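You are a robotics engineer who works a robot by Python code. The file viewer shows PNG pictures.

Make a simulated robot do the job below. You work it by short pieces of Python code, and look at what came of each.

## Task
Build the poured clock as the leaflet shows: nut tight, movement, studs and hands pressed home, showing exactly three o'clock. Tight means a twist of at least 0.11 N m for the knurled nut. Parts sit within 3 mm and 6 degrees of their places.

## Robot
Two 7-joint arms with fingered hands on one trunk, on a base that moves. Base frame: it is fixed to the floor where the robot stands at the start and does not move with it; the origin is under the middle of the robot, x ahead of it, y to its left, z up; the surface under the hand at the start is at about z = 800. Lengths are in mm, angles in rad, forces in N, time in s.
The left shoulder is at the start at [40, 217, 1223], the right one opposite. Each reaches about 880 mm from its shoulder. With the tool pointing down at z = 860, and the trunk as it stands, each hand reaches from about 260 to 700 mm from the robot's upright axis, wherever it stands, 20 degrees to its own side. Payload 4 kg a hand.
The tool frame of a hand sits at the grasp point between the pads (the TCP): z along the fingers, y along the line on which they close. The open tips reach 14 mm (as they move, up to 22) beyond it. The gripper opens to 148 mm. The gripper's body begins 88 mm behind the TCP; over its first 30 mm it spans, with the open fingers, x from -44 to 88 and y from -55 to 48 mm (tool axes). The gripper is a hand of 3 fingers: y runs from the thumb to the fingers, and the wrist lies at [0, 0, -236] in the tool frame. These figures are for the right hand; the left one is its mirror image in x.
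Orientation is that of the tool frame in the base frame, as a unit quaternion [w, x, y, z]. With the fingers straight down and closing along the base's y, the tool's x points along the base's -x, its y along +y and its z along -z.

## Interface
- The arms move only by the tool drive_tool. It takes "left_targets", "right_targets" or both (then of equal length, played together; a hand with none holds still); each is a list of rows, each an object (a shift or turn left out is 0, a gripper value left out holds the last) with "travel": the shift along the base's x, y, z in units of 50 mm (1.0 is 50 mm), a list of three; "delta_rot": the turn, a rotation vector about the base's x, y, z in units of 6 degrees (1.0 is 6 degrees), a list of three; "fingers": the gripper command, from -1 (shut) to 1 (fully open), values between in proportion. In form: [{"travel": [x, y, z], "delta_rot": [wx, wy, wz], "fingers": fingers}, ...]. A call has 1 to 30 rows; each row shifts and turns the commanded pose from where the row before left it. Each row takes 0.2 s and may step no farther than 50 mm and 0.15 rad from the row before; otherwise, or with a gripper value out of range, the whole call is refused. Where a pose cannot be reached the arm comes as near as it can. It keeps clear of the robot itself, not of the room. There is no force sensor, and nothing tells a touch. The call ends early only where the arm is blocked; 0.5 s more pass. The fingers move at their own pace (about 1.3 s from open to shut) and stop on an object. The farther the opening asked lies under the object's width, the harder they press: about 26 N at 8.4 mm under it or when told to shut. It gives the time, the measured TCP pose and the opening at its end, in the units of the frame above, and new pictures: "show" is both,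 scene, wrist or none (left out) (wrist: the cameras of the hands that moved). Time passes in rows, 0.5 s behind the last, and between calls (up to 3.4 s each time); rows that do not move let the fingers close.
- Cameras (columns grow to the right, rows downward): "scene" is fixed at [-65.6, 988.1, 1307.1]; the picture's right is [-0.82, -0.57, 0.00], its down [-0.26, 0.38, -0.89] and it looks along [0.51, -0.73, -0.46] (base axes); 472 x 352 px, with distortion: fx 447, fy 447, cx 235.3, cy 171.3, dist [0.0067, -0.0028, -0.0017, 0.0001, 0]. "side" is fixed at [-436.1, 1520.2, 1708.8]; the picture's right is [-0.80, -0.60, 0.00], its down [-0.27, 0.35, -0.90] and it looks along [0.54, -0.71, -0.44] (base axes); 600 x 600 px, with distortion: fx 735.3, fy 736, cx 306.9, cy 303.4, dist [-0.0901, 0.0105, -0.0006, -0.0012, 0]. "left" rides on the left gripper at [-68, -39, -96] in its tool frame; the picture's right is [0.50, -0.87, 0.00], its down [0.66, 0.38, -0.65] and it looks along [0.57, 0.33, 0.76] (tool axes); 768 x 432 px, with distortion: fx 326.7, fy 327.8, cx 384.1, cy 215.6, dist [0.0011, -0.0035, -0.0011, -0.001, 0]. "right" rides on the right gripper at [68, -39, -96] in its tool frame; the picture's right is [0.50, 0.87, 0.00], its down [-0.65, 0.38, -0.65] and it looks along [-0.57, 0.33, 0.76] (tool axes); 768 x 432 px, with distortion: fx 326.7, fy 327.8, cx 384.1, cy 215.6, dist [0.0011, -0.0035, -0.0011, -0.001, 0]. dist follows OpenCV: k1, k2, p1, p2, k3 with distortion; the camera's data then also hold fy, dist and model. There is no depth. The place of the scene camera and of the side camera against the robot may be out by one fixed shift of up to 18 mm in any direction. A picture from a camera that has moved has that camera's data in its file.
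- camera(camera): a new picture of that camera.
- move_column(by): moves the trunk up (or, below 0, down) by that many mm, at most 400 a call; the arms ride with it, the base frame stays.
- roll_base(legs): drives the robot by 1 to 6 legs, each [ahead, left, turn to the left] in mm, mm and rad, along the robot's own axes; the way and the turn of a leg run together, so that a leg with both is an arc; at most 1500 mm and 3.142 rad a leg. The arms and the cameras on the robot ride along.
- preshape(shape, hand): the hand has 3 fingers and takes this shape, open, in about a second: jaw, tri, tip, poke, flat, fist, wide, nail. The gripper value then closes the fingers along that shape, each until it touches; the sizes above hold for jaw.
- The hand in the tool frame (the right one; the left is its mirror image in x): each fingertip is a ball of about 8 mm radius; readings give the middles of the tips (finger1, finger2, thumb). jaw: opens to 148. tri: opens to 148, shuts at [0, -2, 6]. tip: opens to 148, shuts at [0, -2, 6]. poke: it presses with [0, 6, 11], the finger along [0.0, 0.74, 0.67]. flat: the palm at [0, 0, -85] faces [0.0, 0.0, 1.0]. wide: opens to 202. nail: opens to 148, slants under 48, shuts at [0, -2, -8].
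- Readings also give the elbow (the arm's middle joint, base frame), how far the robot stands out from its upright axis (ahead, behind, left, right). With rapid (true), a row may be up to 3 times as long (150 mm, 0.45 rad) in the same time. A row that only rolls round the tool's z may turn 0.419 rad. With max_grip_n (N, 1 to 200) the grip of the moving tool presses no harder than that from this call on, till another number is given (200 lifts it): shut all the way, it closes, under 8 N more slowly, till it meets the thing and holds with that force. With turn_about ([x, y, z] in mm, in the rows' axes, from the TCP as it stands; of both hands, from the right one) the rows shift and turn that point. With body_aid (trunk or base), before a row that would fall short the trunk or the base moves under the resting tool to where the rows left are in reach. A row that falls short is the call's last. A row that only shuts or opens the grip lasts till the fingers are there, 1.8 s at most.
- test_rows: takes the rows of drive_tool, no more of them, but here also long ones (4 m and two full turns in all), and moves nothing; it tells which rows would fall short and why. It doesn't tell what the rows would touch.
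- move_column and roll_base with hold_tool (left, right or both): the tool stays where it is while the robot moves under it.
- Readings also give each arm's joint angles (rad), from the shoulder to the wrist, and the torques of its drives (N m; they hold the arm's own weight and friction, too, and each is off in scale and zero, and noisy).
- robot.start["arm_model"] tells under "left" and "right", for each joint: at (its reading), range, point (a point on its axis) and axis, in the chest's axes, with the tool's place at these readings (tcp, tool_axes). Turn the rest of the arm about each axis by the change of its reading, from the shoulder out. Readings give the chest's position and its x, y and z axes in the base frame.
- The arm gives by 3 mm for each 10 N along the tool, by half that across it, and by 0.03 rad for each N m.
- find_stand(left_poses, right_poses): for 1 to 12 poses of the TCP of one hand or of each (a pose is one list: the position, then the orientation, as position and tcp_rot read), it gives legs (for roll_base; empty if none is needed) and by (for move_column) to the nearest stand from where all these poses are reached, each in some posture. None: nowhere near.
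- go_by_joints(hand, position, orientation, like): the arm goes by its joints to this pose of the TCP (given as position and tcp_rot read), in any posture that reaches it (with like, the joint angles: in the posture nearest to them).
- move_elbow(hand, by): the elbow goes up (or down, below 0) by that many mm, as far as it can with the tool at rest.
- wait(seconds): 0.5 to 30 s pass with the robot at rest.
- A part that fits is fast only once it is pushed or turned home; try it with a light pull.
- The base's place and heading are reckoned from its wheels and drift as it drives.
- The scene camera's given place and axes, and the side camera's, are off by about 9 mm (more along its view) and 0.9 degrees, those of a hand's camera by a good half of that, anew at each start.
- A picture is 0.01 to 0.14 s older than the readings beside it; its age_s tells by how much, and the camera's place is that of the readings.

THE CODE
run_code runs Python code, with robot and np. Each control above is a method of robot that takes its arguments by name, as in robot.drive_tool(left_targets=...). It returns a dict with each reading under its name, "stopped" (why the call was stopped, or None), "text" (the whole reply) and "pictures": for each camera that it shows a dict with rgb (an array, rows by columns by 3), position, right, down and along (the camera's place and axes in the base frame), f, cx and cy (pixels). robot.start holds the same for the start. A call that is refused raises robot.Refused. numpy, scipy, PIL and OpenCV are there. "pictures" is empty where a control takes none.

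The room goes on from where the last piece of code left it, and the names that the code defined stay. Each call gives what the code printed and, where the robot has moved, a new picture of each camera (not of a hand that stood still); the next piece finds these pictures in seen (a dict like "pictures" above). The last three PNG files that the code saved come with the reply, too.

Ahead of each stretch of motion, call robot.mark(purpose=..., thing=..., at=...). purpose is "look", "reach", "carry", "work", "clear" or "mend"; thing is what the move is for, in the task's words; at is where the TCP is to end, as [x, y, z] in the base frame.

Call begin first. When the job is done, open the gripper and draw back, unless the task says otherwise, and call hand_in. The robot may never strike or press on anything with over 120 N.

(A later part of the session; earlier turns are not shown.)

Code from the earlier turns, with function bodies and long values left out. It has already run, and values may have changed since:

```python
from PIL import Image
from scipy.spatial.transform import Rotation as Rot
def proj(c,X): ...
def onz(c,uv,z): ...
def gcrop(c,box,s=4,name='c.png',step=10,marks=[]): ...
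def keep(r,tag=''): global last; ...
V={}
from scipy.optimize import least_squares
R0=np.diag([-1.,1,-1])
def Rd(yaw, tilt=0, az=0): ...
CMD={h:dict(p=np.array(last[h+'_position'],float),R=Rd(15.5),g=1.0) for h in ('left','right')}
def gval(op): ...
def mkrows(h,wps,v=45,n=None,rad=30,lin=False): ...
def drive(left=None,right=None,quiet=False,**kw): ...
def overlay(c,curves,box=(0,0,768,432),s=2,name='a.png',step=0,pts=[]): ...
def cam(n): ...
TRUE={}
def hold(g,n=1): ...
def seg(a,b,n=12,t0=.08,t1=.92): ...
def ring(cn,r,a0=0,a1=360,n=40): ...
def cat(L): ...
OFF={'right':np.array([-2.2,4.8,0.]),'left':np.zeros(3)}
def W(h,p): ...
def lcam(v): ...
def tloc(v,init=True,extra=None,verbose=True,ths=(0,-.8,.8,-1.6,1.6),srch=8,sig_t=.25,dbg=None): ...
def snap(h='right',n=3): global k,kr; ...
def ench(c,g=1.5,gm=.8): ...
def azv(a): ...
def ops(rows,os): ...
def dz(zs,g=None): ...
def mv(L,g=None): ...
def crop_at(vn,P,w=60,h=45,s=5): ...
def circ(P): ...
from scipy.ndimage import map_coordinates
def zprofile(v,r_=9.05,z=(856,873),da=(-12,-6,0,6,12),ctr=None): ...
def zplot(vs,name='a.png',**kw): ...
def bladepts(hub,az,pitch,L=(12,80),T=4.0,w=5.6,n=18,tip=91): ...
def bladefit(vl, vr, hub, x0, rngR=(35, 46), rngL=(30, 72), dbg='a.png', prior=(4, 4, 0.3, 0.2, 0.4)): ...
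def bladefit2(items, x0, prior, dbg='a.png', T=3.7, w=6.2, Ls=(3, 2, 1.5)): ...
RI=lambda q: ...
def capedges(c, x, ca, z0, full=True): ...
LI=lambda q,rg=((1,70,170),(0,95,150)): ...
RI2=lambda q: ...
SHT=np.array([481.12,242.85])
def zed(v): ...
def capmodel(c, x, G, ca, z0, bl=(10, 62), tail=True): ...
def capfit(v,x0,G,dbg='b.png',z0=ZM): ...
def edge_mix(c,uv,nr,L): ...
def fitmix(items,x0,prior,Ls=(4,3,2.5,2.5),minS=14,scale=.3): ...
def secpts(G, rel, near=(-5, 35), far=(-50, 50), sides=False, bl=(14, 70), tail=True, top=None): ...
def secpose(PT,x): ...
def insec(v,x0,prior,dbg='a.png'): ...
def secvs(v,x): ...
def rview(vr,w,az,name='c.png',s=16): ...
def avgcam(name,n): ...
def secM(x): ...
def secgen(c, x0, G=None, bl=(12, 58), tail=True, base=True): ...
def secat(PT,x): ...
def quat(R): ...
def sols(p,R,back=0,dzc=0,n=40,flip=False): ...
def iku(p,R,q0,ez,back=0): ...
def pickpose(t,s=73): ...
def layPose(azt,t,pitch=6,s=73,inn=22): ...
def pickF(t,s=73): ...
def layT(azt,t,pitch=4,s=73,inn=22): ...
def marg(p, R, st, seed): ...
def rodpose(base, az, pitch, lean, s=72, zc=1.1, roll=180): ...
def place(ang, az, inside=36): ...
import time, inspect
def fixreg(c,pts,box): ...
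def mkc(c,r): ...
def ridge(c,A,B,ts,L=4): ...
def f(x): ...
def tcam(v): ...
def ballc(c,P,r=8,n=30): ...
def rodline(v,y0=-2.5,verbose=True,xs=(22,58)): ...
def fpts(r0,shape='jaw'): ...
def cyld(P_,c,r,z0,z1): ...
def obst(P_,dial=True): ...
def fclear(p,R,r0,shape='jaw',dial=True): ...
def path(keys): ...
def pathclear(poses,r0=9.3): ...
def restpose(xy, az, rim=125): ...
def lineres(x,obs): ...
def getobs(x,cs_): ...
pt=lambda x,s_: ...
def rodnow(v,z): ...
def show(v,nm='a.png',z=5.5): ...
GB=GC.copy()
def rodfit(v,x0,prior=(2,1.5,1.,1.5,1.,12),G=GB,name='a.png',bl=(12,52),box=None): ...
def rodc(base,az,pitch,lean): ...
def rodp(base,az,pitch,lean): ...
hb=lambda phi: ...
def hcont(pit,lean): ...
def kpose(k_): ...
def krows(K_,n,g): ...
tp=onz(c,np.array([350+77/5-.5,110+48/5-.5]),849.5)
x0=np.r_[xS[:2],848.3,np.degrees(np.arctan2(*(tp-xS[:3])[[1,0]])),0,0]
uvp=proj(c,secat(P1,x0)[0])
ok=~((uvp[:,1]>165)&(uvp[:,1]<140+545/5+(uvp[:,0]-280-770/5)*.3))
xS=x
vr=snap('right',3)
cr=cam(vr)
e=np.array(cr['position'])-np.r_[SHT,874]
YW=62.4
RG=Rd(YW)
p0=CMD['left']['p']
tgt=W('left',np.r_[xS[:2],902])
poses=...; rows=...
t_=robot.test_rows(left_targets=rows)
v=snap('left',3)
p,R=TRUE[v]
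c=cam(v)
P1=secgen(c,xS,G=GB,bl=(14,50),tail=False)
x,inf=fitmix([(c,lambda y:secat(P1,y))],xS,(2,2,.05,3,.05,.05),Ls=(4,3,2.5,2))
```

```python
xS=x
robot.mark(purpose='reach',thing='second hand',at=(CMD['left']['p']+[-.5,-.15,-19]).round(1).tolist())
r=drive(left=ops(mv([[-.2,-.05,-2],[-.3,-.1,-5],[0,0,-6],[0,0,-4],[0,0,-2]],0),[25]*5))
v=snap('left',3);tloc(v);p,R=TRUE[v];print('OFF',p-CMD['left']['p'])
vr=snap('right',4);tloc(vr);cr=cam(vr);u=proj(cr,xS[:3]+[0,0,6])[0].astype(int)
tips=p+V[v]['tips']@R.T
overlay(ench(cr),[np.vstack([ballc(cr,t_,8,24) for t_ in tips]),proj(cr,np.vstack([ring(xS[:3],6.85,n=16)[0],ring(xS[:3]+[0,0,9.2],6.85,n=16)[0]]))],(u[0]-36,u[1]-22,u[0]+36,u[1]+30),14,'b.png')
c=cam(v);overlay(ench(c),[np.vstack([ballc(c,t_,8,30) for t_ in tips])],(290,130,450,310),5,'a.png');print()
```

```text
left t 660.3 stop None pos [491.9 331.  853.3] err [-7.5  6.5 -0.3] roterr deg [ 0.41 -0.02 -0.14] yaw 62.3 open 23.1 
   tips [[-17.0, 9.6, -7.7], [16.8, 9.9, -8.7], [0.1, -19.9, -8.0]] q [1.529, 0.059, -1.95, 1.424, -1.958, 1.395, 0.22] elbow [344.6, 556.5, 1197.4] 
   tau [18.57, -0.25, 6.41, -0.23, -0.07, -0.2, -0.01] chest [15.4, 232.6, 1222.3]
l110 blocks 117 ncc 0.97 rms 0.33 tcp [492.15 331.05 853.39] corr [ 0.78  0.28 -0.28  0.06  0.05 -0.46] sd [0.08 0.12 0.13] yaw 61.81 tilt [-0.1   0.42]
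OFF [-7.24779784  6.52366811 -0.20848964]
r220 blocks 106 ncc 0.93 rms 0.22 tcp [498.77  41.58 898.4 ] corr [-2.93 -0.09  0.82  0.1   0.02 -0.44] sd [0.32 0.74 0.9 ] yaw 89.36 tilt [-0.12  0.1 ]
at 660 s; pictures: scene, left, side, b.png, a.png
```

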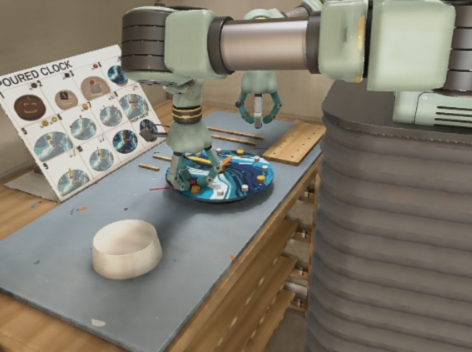

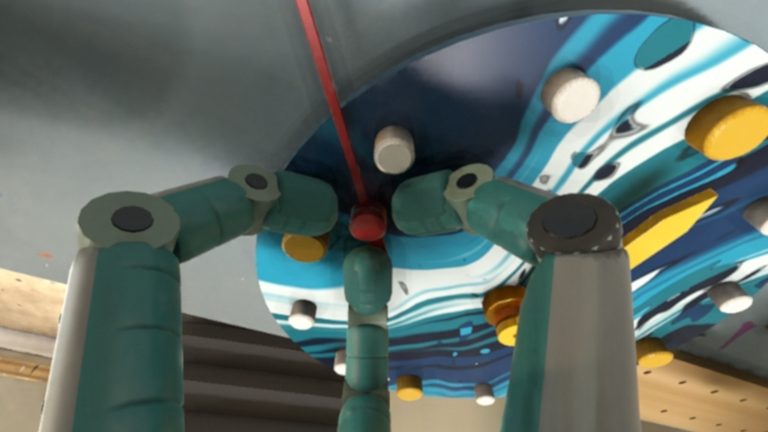

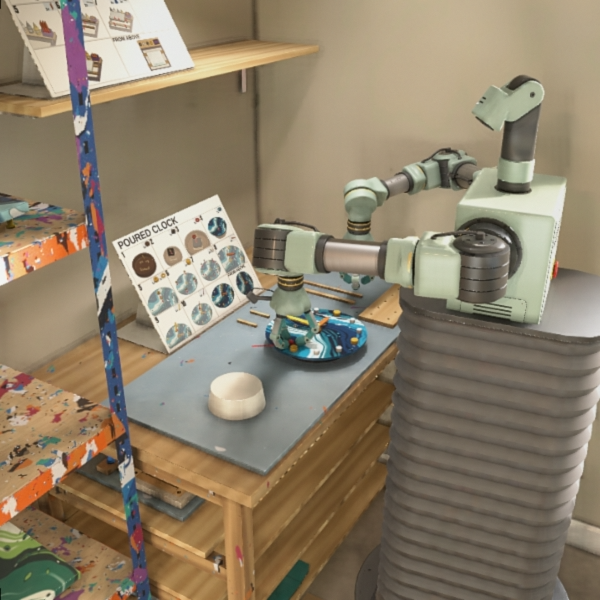

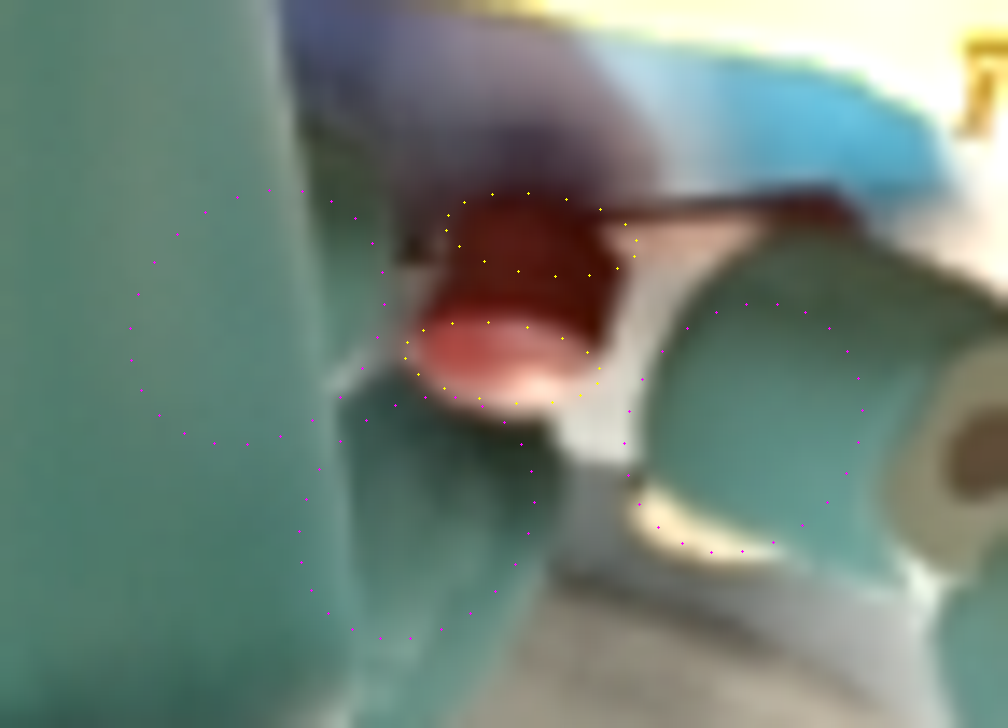

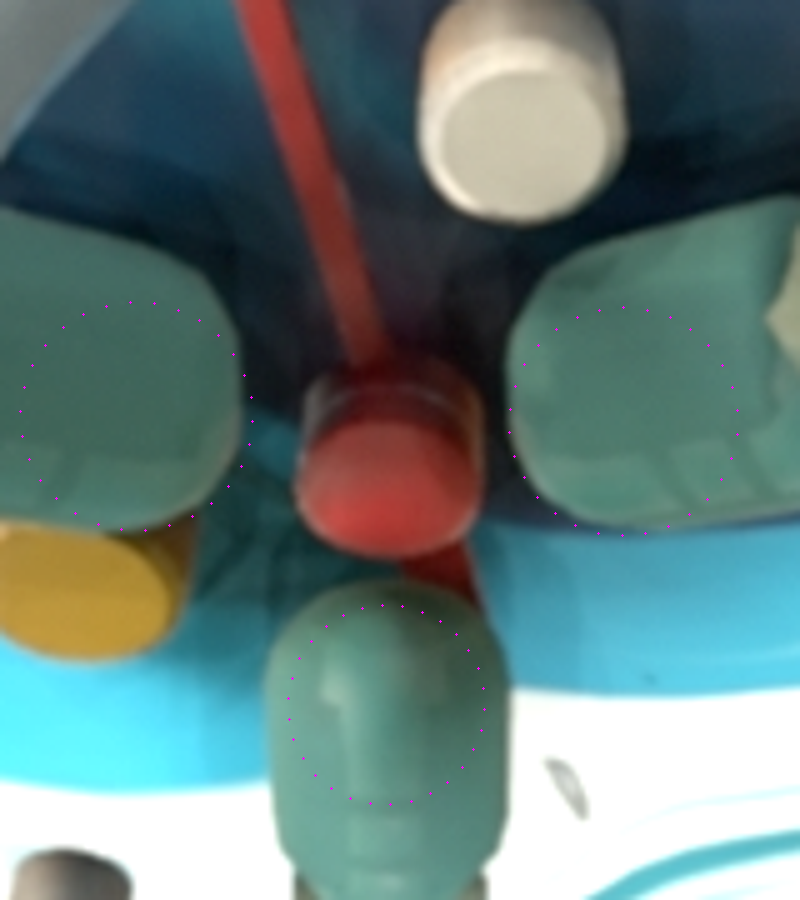

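```python
r=drive(left=ops(hold(0,6),[19,19,15.5,15.5,8,8]),max_grip_n=2)
v=snap('left',3);tloc(v);p,R=TRUE[v];print('OFF',p-CMD['left']['p'])
c=cam(v);tips=p+V[v]['tips']@R.T
overlay(ench(c),[np.vstack([ballc(c,t_,8,30) for t_ in tips])],(310,150,430,290),7,'a.png')
vr=snap('right',4);tloc(vr);cr=cam(vr);u=proj(cr,xS[:3]+[0,0,6])[0].astype(int)
overlay(ench(cr),[np.vstack([ballc(cr,t_,8,24) for t_ in tips]),proj(cr,np.vstack([ring(xS[:3],6.85,n=16)[0],ring(xS[:3]+[0,0,9.2],6.85,n=16)[0]]))],(u[0]-36,u[1]-22,u[0]+36,u[1]+30),14,'b.png');print()
```

```text
left t 662.7 stop None pos [491.9 331.  853.7] err [-7.5  6.5  0.1] roterr deg [ 0.41 -0.02 -0.24] yaw 62.2 open 10.8 
   tips [[-10.9, 6.1, -9.1], [10.2, 6.7, -8.9], [0.0, -12.0, -8.5]] q [1.529, 0.061, -1.95, 1.426, -1.958, 1.396, 0.22] elbow [344.6, 556.5, 1197.4] 
   tau [18.81, -0.14, 6.29, -0.22, 0.01, -0.13, -0.04] chest [15.3, 232.6, 1222.3]
l111 blocks 117 ncc 0.97 rms 0.33 tcp [491.95 331.03 853.95] corr [ 0.62  0.3  -0.1   0.14  0.03 -0.35] sd [0.08 0.11 0.13] yaw 61.86 tilt [-0.07  0.49]
OFF [-7.44126294  6.49566526  0.34898109]
r221 blocks 109 ncc 0.94 rms 0.23 tcp [498.94  41.31 898.49] corr [-2.71 -0.36  0.86  0.13  0.   -0.4 ] sd [0.32 0.73 0.9 ] yaw 89.40 tilt [-0.1   0.13]
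at 663 s; pictures: scene, left, side, a.png, b.png
```

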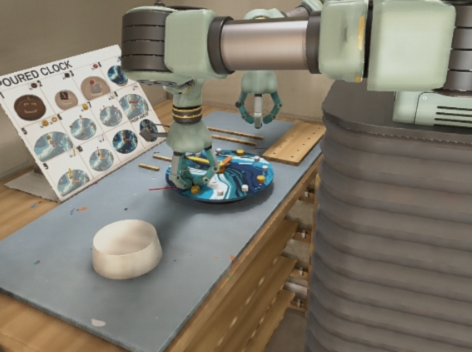

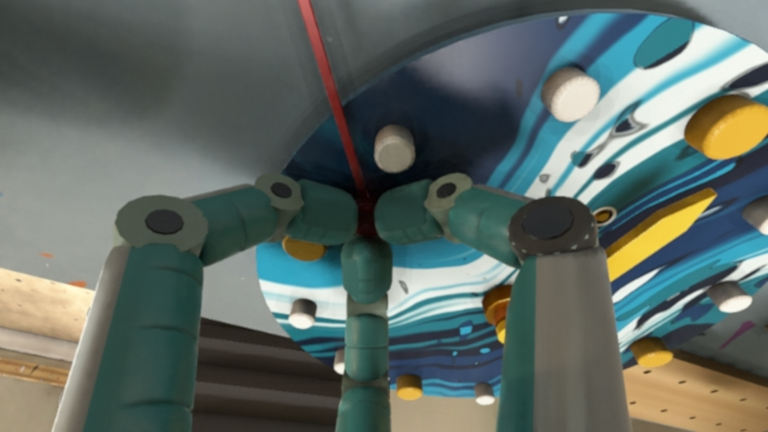

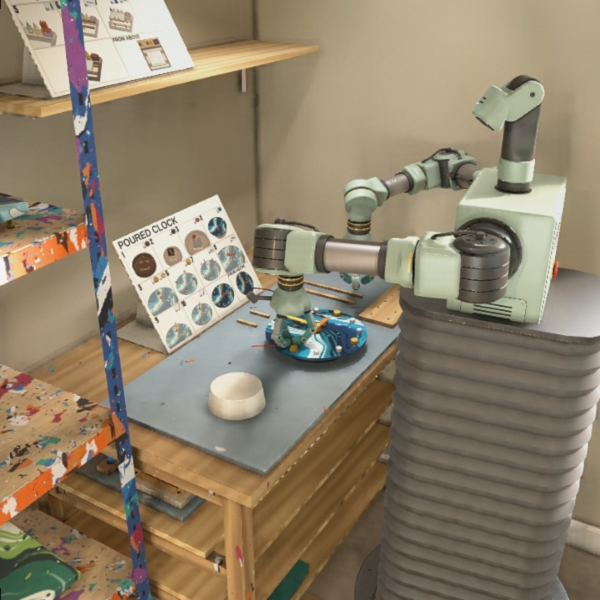

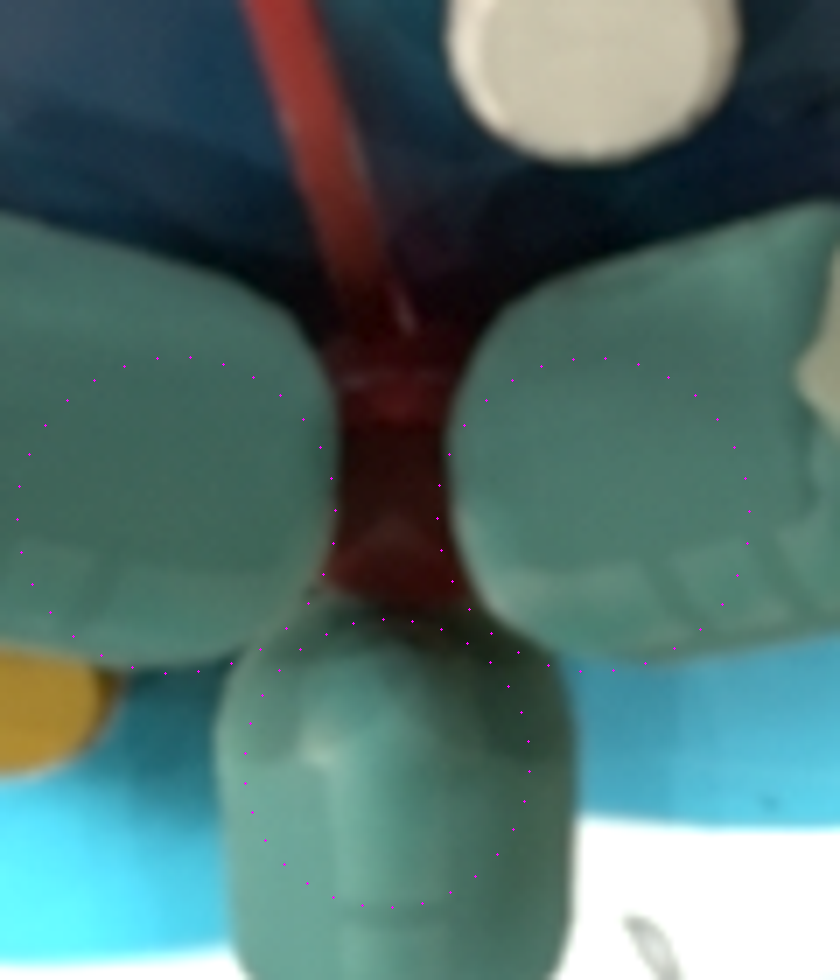

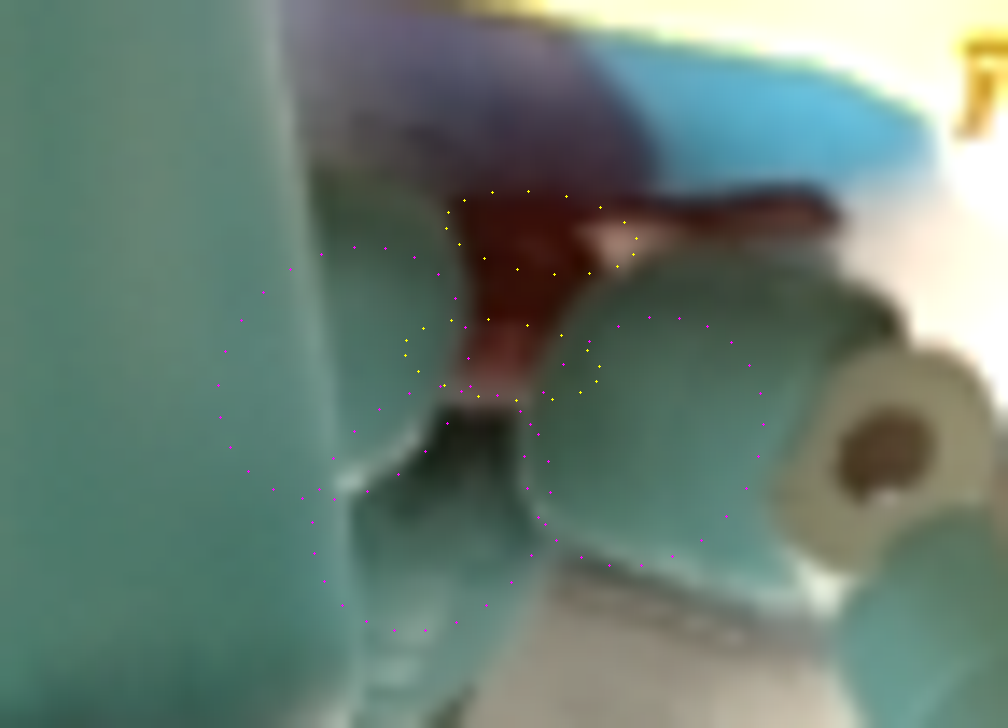

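```python
G8=gval(8)
robot.mark(purpose='carry',thing='second hand',at=(CMD['left']['p']+[0,0,5]).round(1).tolist())
r=drive(left=dz([1.5,2,1.5],G8),max_grip_n=2)
v=snap('left',3);tloc(v);p,R=TRUE[v];print('OFF',p-CMD['left']['p'])
c=cam(v);tips=p+V[v]['tips']@R.T
Image.fromarray(np.hstack([gcrop(ench(cam(n_),2.2),(290,0,430,290),3.5,None,0) for n_ in ('l111',v)])).save('a.png')
vr=snap('right',4);tloc(vr);cr=cam(vr);u=proj(cr,xS[:3]+[0,0,6])[0].astype(int)
overlay(ench(cr),[np.vstack([ballc(cr,t_,8,24) for t_ in tips]),proj(cr,np.vstack([ring(xS[:3],6.85,n=16)[0],ring(xS[:3]+[0,0,9.2],6.85,n=16)[0]]))],(u[0]-36,u[1]-22,u[0]+36,u[1]+30),14,'b.png');print()
```

```text
left t 663.9 stop None pos [492.  330.1 857.6] err [-7.4  5.6 -1. ] roterr deg [ 0.41 -0.02 -0.24] yaw 62.2 open 10.4 
   tips [[-10.9, 6.1, -9.1], [10.2, 6.7, -8.9], [0.0, -12.0, -8.5]] q [1.538, 0.061, -1.946, 1.433, -1.955, 1.401, 0.222] elbow [340.6, 558.2, 1197.0] 
   tau [19.47, 0.51, 6.5, -0.03, -0.05, -0.14, 0.0] chest [15.4, 232.6, 1222.3]
l112 blocks 116 ncc 0.97 rms 0.31 tcp [491.74 330.19 858.37] corr [ 0.42 -0.11  0.86  0.02  0.11 -0.45] sd [0.08 0.11 0.14] yaw 61.76 tilt [-0.09  0.42]
OFF [-7.65163407  5.66064769 -0.22718108]
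r222 blocks 110 ncc 0.94 rms 0.22 tcp [498.78  41.45 898.54] corr [-2.92 -0.22  0.95  0.07  0.01 -0.45] sd [0.31 0.69 0.84] yaw 89.35 tilt [-0.11  0.08]
at 664 s; pictures: scene, left, side, a.png, b.png
```

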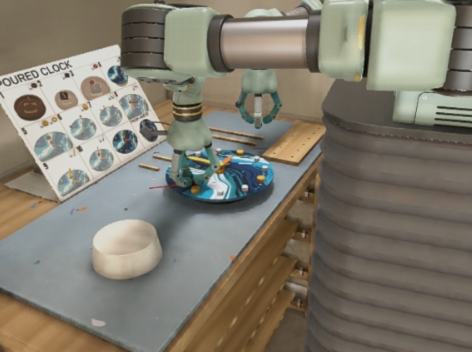

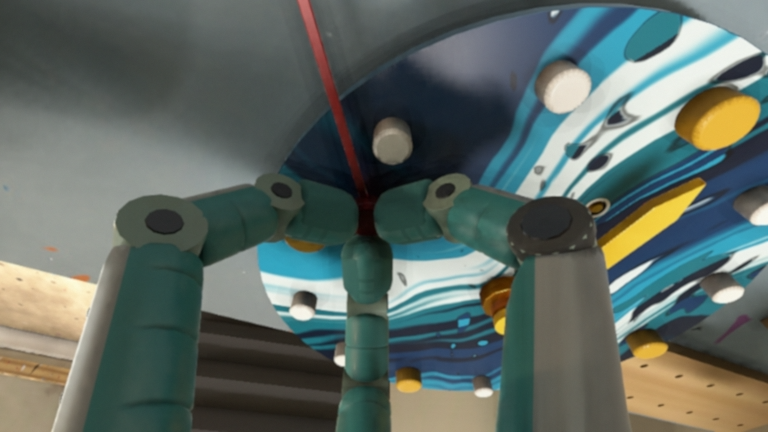

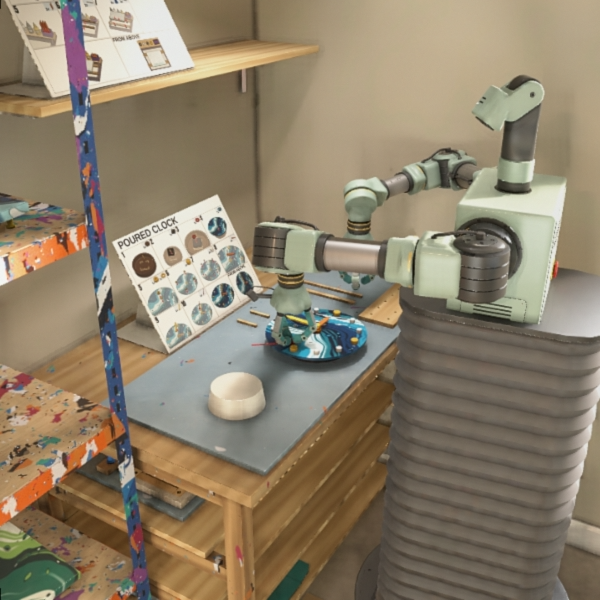

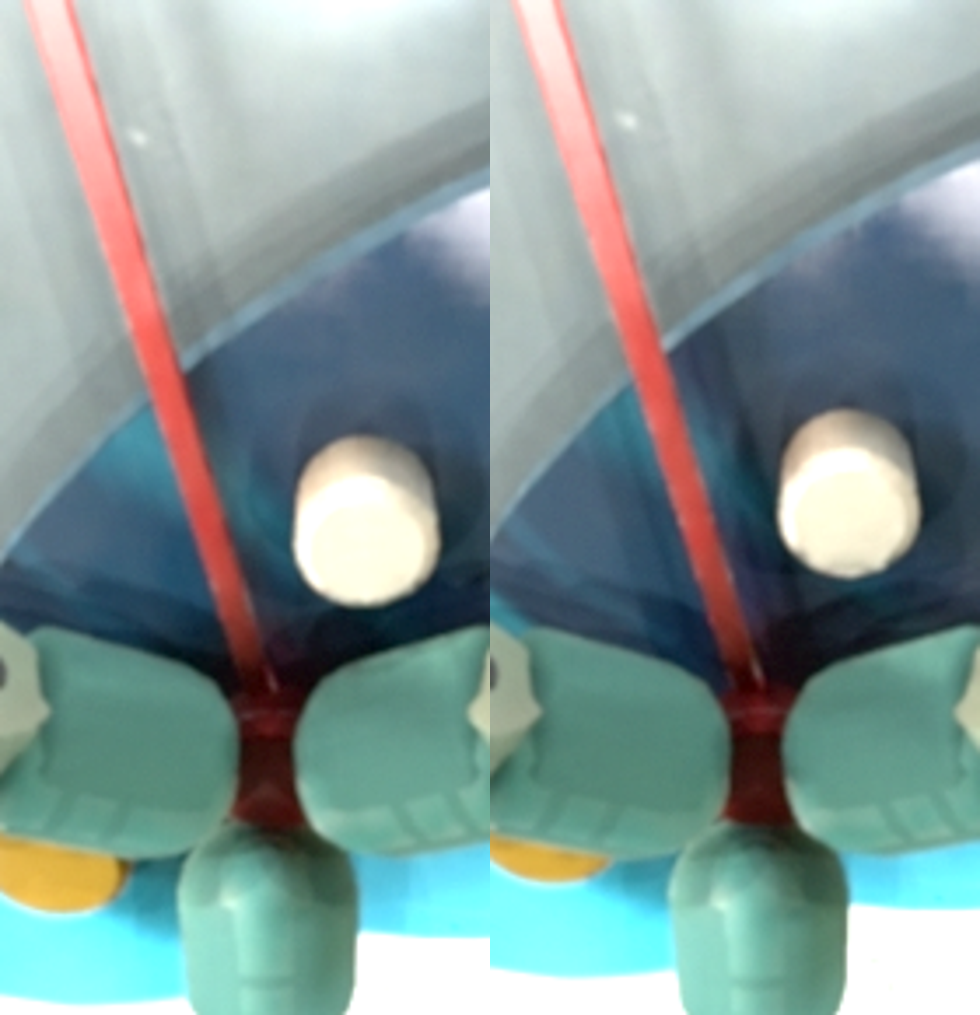

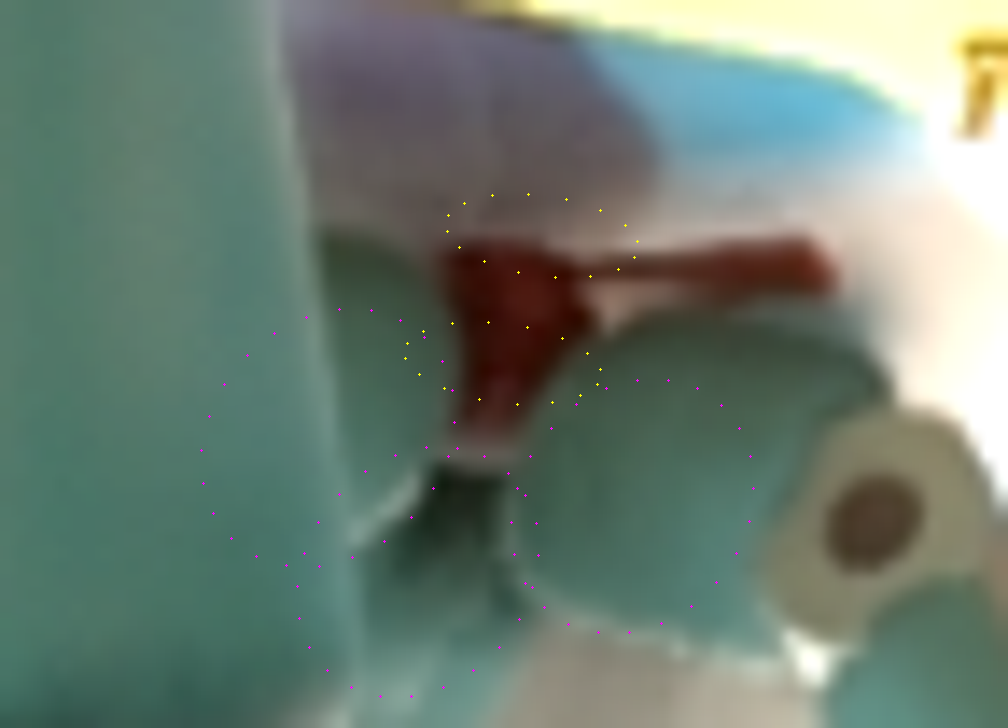

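```python
def imsh(va,vb,box,L=2.5):
    a=V[va]['rgb'].astype(float);b=V[vb]['rgb'].astype(float);yy,xx=np.mgrid[box[1]:box[3],box[0]:box[2]]
    A=np.stack([a[yy,xx,j] for j in range(3)],-1)
    def f(x):
        B=np.stack([map_coordinates(b[...,j],[yy+x[1],xx+x[0]],order=3) for j in range(3)],-1);return (B*x[2]+x[3]-A).ravel()
    s=least_squares(f,[0,0,1,0],diff_step=None,x_scale=[1,1,.1,5]);return s.x.round(2),np.sqrt(np.mean(s.fun**2)).round(1)
for nm,bx in (('cap mid',(360,198,372,212)),('cap top',(360,220,372,232)),('far finger',(352,238,382,262)),('left finger',(325,205,357,245)),('right finger',(375,205,410,245))): print(nm,*imsh('l111','l112',bx))
Image.fromarray(np.hstack([gcrop(ench(V[n_],3.5,.7),(345,175,390,250),12,None,0) for n_ in ('l111','l112')])).save('a.png')
for n_ in ('l111','l112'):
    cl=lcam(n_);A=np.array([0,0,-4.9])+15*azv(-17.9);B=A+55*azv(-17.9);q,nn=ridge(cl,A,B,np.linspace(0,1,6),10);print(n_,((q-proj(cl,A+(B-A)*np.linspace(0,1,6)[:,None]))@nn).round(2))
```

```text
cap mid [ 0.53 -1.45  0.8   0.73] 2.2
cap top [-0.3  -0.59  1.03  1.76] 1.7
far finger [ 0.33  0.2   1.07 -2.42] 2.3
left finger [0.53 0.33 0.98 1.7 ] 2.3
right finger [-0.5  -0.37  1.01  1.86] 2.5
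l111 [1.24 1.38 1.72 1.78 2.09 2.25]
l112 [1.05 0.9  1.27 1.51 1.66 1.87]
at 664 s; pictures: a.png
```

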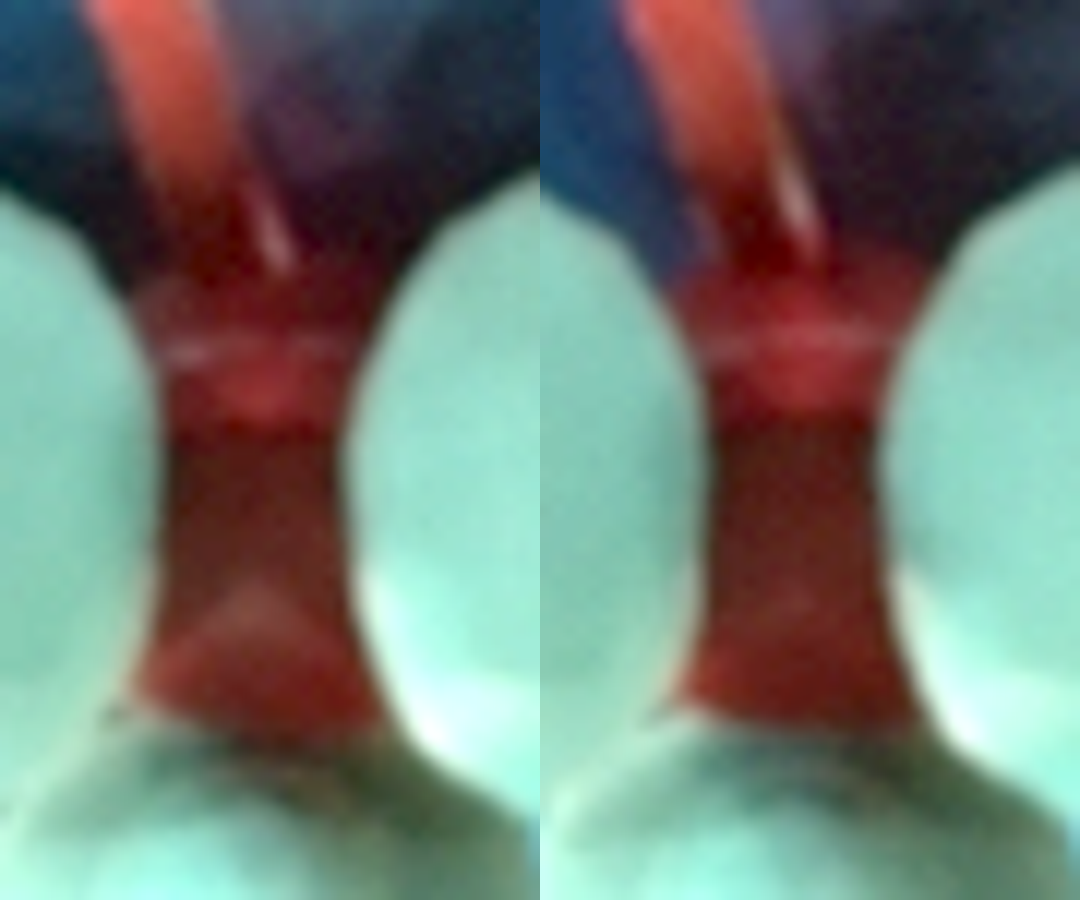

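```python
r=drive(left=dz([.6,.6,.6,.6,.6],G8),max_grip_n=2)
v=snap('left',4);tloc(v)
for nm,bx in (('cap mid',(360,198,372,212)),('cap top',(360,220,372,232)),('far finger',(352,238,382,262)),('left finger',(325,205,357,245)),('right finger',(375,205,410,245))): print(nm,*imsh('l112',v,bx))
Image.fromarray(np.hstack([gcrop(ench(V[n_],3.5,.7),(345,175,390,250),10,None,0) for n_ in ('l111','l112',v)])).save('a.png')
for n_ in ('l112',v):
    cl=lcam(n_);A=np.array([0,0,-4.9])+15*azv(-17.9);B=A+55*azv(-17.9);q,nn=ridge(cl,A,B,np.linspace(0,1,6),10);print(n_,((q-proj(cl,A+(B-A)*np.linspace(0,1,6)[:,None]))@nn).round(2))
vr=snap('right',4);tloc(vr);cr=cam(vr);u=proj(cr,xS[:3]+[0,0,6])[0].astype(int)
overlay(ench(cr),[proj(cr,np.vstack([ring(xS[:3],6.85,n=16)[0],ring(xS[:3]+[0,0,9.2],6.85,n=16)[0]]))],(u[0]-36,u[1]-22,u[0]+36,u[1]+30),14,'b.png');print()
```

```text
left t 665.5 stop None pos [492.4 330.3 861.5] err [-7.   5.8 -0.1] roterr deg [ 0.41 -0.02 -0.24] yaw 62.2 open 10.0 
   tips [[-9.2, 6.6, -8.2], [10.2, 6.1, -8.2], [0.0, -12.0, -8.5]] q [1.543, 0.063, -1.944, 1.436, -1.951, 1.405, 0.22] elbow [341.5, 561.5, 1199.3] 
   tau [18.95, 0.37, 6.52, -0.39, 0.04, -0.09, -0.06] chest [15.3, 232.6, 1222.3]
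l113 blocks 116 ncc 0.97 rms 0.30 tcp [492.07 330.47 861.2 ] corr [ 0.7   0.26  0.01  0.03  0.06 -0.41] sd [0.08 0.11 0.14] yaw 61.78 tilt [-0.06  0.42]
cap mid [-0.09  0.27  0.89  0.04] 2.0
cap top [-0.67 -0.38  1.08 -0.32] 1.1
far finger [-1.17  0.44  1.01 -1.26] 3.2
left finger [-0.79 -0.29  0.98  0.69] 1.4
right finger [-1.15  1.15  0.96  0.84] 2.4
l112 [1.05 0.9  1.27 1.51 1.66 1.87]
l113 [ 0.97  0.79  0.47  0.21 -0.31 -0.64]
r223 blocks 110 ncc 0.94 rms 0.24 tcp [498.69  41.39 898.64] corr [-2.97 -0.28  1.01  0.07 -0.   -0.47] sd [0.31 0.7  0.86] yaw 89.33 tilt [-0.09  0.07]
at 666 s; pictures: scene, side, a.png, b.png
```

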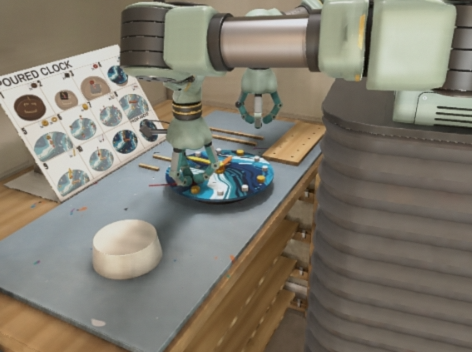

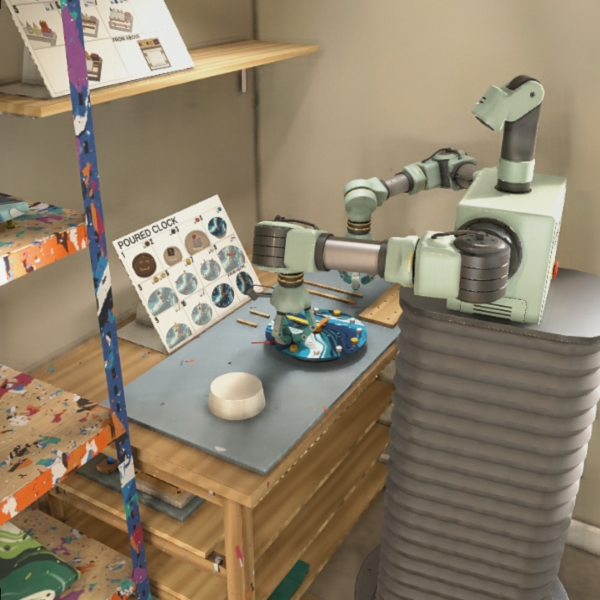

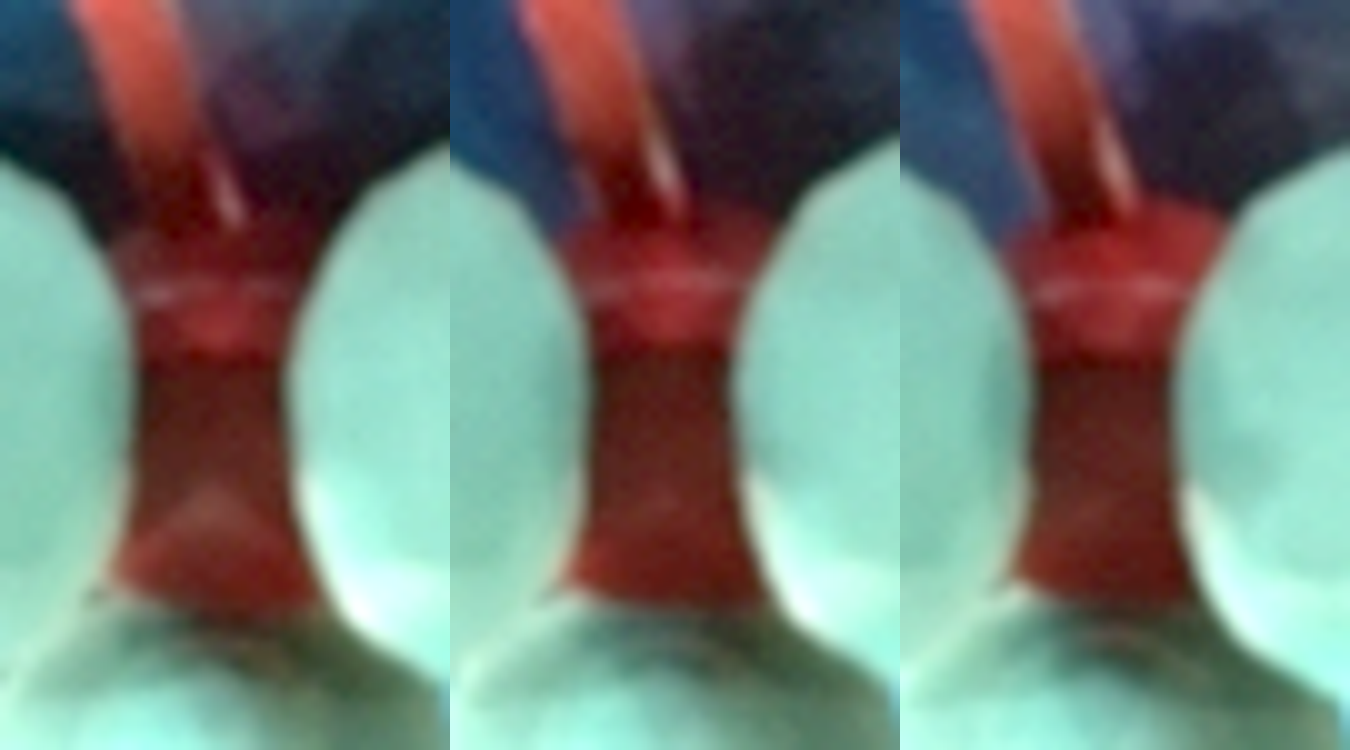

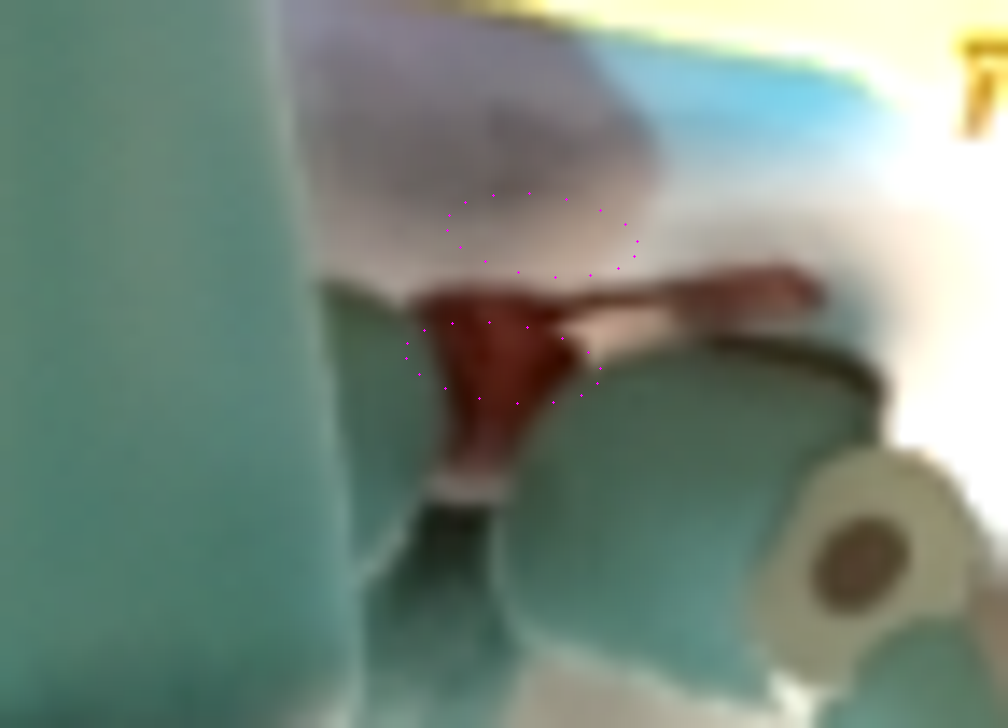

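```python
def secL(c,x0):
    M_=secM(x0);e=M_.T@(np.array(c['position'])-x0[:3]);rel_=np.degrees(np.arctan2(e[1],e[0]));G=GB;sn=np.sign(e[1])
    L=[ring((0,0,0),G[0],rel_-30,rel_-8,5),ring((0,0,G[1]),G[0],rel_+180-24,rel_+180+28,8),seg(np.array([14,sn*G[2],0]),np.array([72,sn*G[2],0]),14),seg(np.array([14,-sn*G[2],G[4]]),np.array([72,-sn*G[2],G[4]]),14)]
    return cat(L)
def secR(c,x0,bl=None):
    M_=secM(x0);e=M_.T@(np.array(c['position'])-x0[:3]);rel_=np.degrees(np.arctan2(e[1],e[0]));G=GB;sn=np.sign(e[1])
    p_,t_=ring((0,0,0),G[0],rel_-55,rel_+40,10)
    L=[(p_,t_),seg(np.array([-10,sn*G[3],0]),np.array([-G[5]+1,sn*G[3],0]),8),seg(np.array([-G[5]+6,-sn*G[3],G[4]]),np.array([-G[5]+1,-sn*G[3],G[4]]),3),seg(np.array([-G[5],2.,0 if e[0]<0 else G[4]]),np.array([-G[5],-2.,0 if e[0]<0 else G[4]]),3)]
    if bl: L+=[seg(np.array([bl[0],sn*G[2],0]),np.array([bl[1],sn*G[2],0]),8),seg(np.array([bl[0],-sn*G[2],G[4]]),np.array([bl[1],-sn*G[2],G[4]]),8)]
    return cat(L)
def both(vl,vr,xh,prior=(.5,.5,1,2,3,2),bl=None,wr=1,show_=True):
    p,R=TRUE[vl];Q=R@R0.T;b=p+Q@xh[:3];Mw=Q@secM(xh);a=Mw[:,0];az=np.degrees(np.arctan2(a[1],a[0]));pit=-np.degrees(np.arcsin(a[2]));ro=np.degrees(np.arcsin(Mw[2,1]))
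    x0=np.r_[b,az,pit,ro];c=cam(vl);cr=cam(vr);PL=secL(c,x0);PR=secR(cr,x0,bl)
    x,inf=fitmix([(c,lambda y:secat(PL,y)),(cr,lambda y:secat(PR,y),.7)],x0,prior,Ls=(3,3,2.5,2.5),minS=9)
    Mh=Q.T@secM(x);a=Mh[:,0];xh2=np.r_[Q.T@(x[:3]-p),np.degrees(np.arctan2(a[1],a[0])),-np.degrees(np.arcsin(a[2])),np.degrees(np.arcsin(Mh[2,1]))]
    print('world',x.round(2).tolist(),'sd',inf['sd'].round(2),'inl %.2f n %d'%(inf['inl'],inf['n']));print('in hand',xh2.round(2).tolist(),' cap-shaft',(x[:2]-SHT).round(2))
    if show_:
        u=proj(cr,x[:3])[0].astype(int);pin=[proj(cr,[np.r_[SHT,z_] for z_ in (869.5,871,872.5,874.5)])]
        A=overlay(ench(c,2.5,.75),[inf['cur'][0][0],proj(c,np.vstack([ring((*SHT,868.9),9.1,n=36)[0],[np.r_[SHT,z_] for z_ in (869.5,872,874.5)]]))],(335,140,400,245),8,None)
        B=overlay(ench(cr,1.5),[inf['cur'][1][0]]+pin,(u[0]-34,u[1]-18,u[0]+28,u[1]+10),15,None);C=overlay(ench(cr,1.5),[],(u[0]-34,u[1]-18,u[0]+28,u[1]+10),15,None)
        Image.fromarray(np.hstack([A,np.vstack([B,C])])).save('a.png')
    return x,xh2
xw,xh=both('l111','r221',np.array([0,0,-5.7,-17.9,0,0]),(.5,.5,.1,2,.3,.3),show_=False)
xw,xh=both('l112','r222',xh+[0,0,-.7,0,0,0],show_=False)
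xw,xh=both('l113','r223',xh)
```

```text
world [491.76, 330.22, 848.4, 43.9, -0.25, 0.38] sd [0.1  0.1  0.09 0.12 0.26 0.3 ] inl 0.90 n 59
in hand [-0.84, -0.24, -5.54, -17.96, 0.04, -0.02]  cap-shaft [10.64 87.37]
world [491.67, 329.42, 852.58, 44.15, 0.29, 1.43] sd [0.12 0.12 0.15 0.18 0.56 1.36] inl 0.89 n 62
in hand [-0.75, -0.33, -5.79, -17.62, 0.52, 1.06]  cap-shaft [10.55 86.57]
world [491.93, 329.49, 855.73, 43.7, -3.73, 1.21] sd [0.13 0.12 0.16 0.2  0.65 1.37] inl 0.77 n 62
in hand [-0.97, -0.37, -5.46, -18.06, -3.49, 0.86]  cap-shaft [10.81 86.64]
at 666 s; pictures: a.png
```

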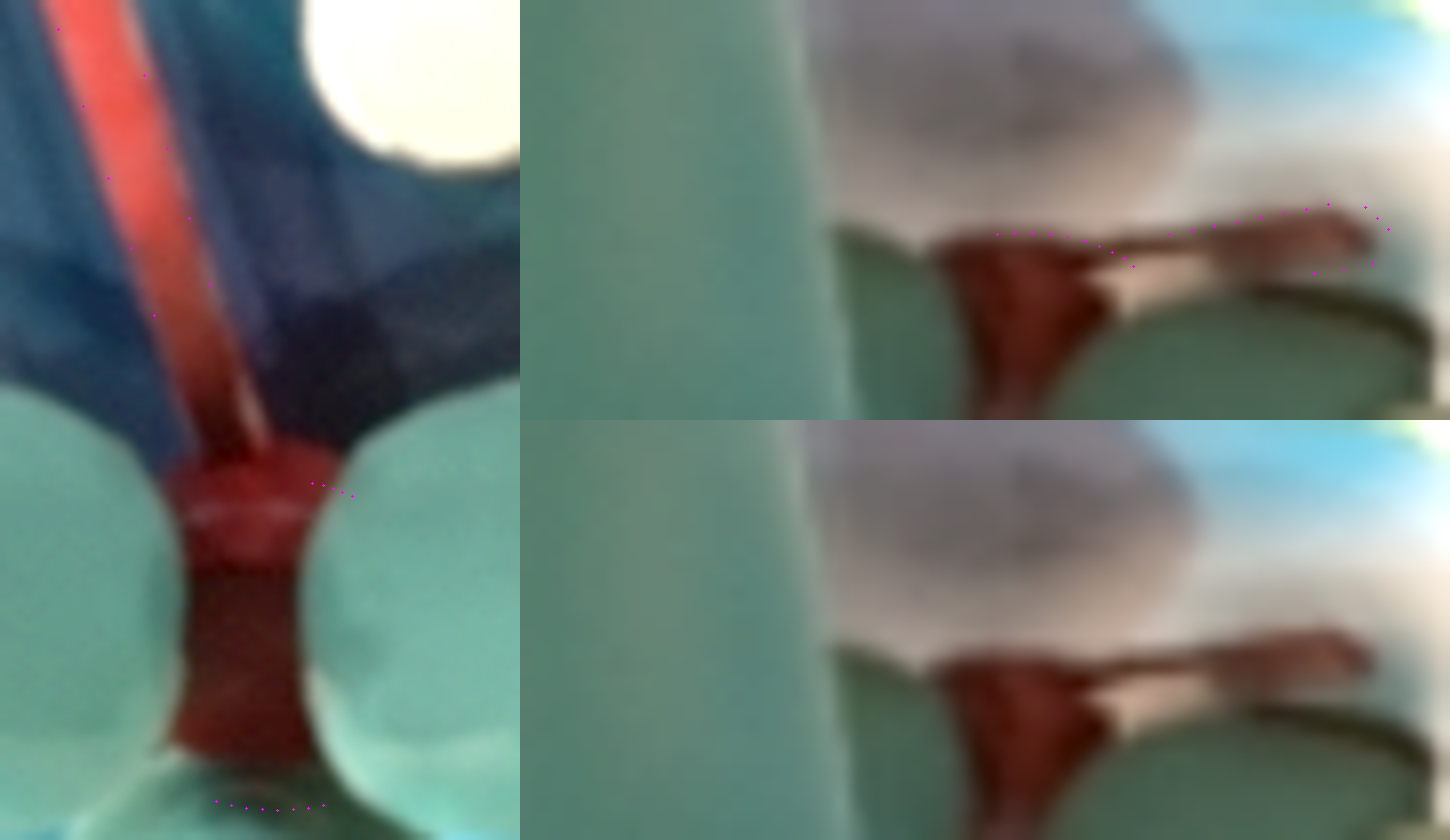

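```python
xw,xh=both('l111','r221',np.array([1.1,-.6,-5.7,-17.9,0,0]),(.7,.7,.1,2,.3,.3));A1=np.array(Image.open('a.png'))
xw,xh=both('l112','r222',xh+[0,0,-.7,0,0,0],show_=False)
xw,xh=both('l113','r223',xh);Image.fromarray(A1).save('b.png')
```

```text
world [492.8, 331.28, 848.15, 43.9, -0.2, 0.4] sd [0.11 0.1  0.09 0.11 0.27 0.29] inl 0.92 n 60
in hand [0.58, -0.65, -5.8, -17.96, 0.09, -0.0]  cap-shaft [11.68 88.43]
world [492.09, 330.39, 851.3, 44.56, 2.91, -5.04] sd [0.13 0.14 0.16 0.21 0.64 1.51] inl 0.94 n 65
in hand [0.3, -0.24, -7.08, -17.22, 3.13, -5.39]  cap-shaft [10.97 87.54]
world [492.91, 330.67, 854.37, 44.42, -1.1, -6.5] sd [0.12 0.13 0.17 0.18 0.6  1.35] inl 0.91 n 65
in hand [0.53, -0.67, -6.83, -17.35, -0.85, -6.84]  cap-shaft [11.79 87.82]
at 666 s; pictures: a.png, b.png
```

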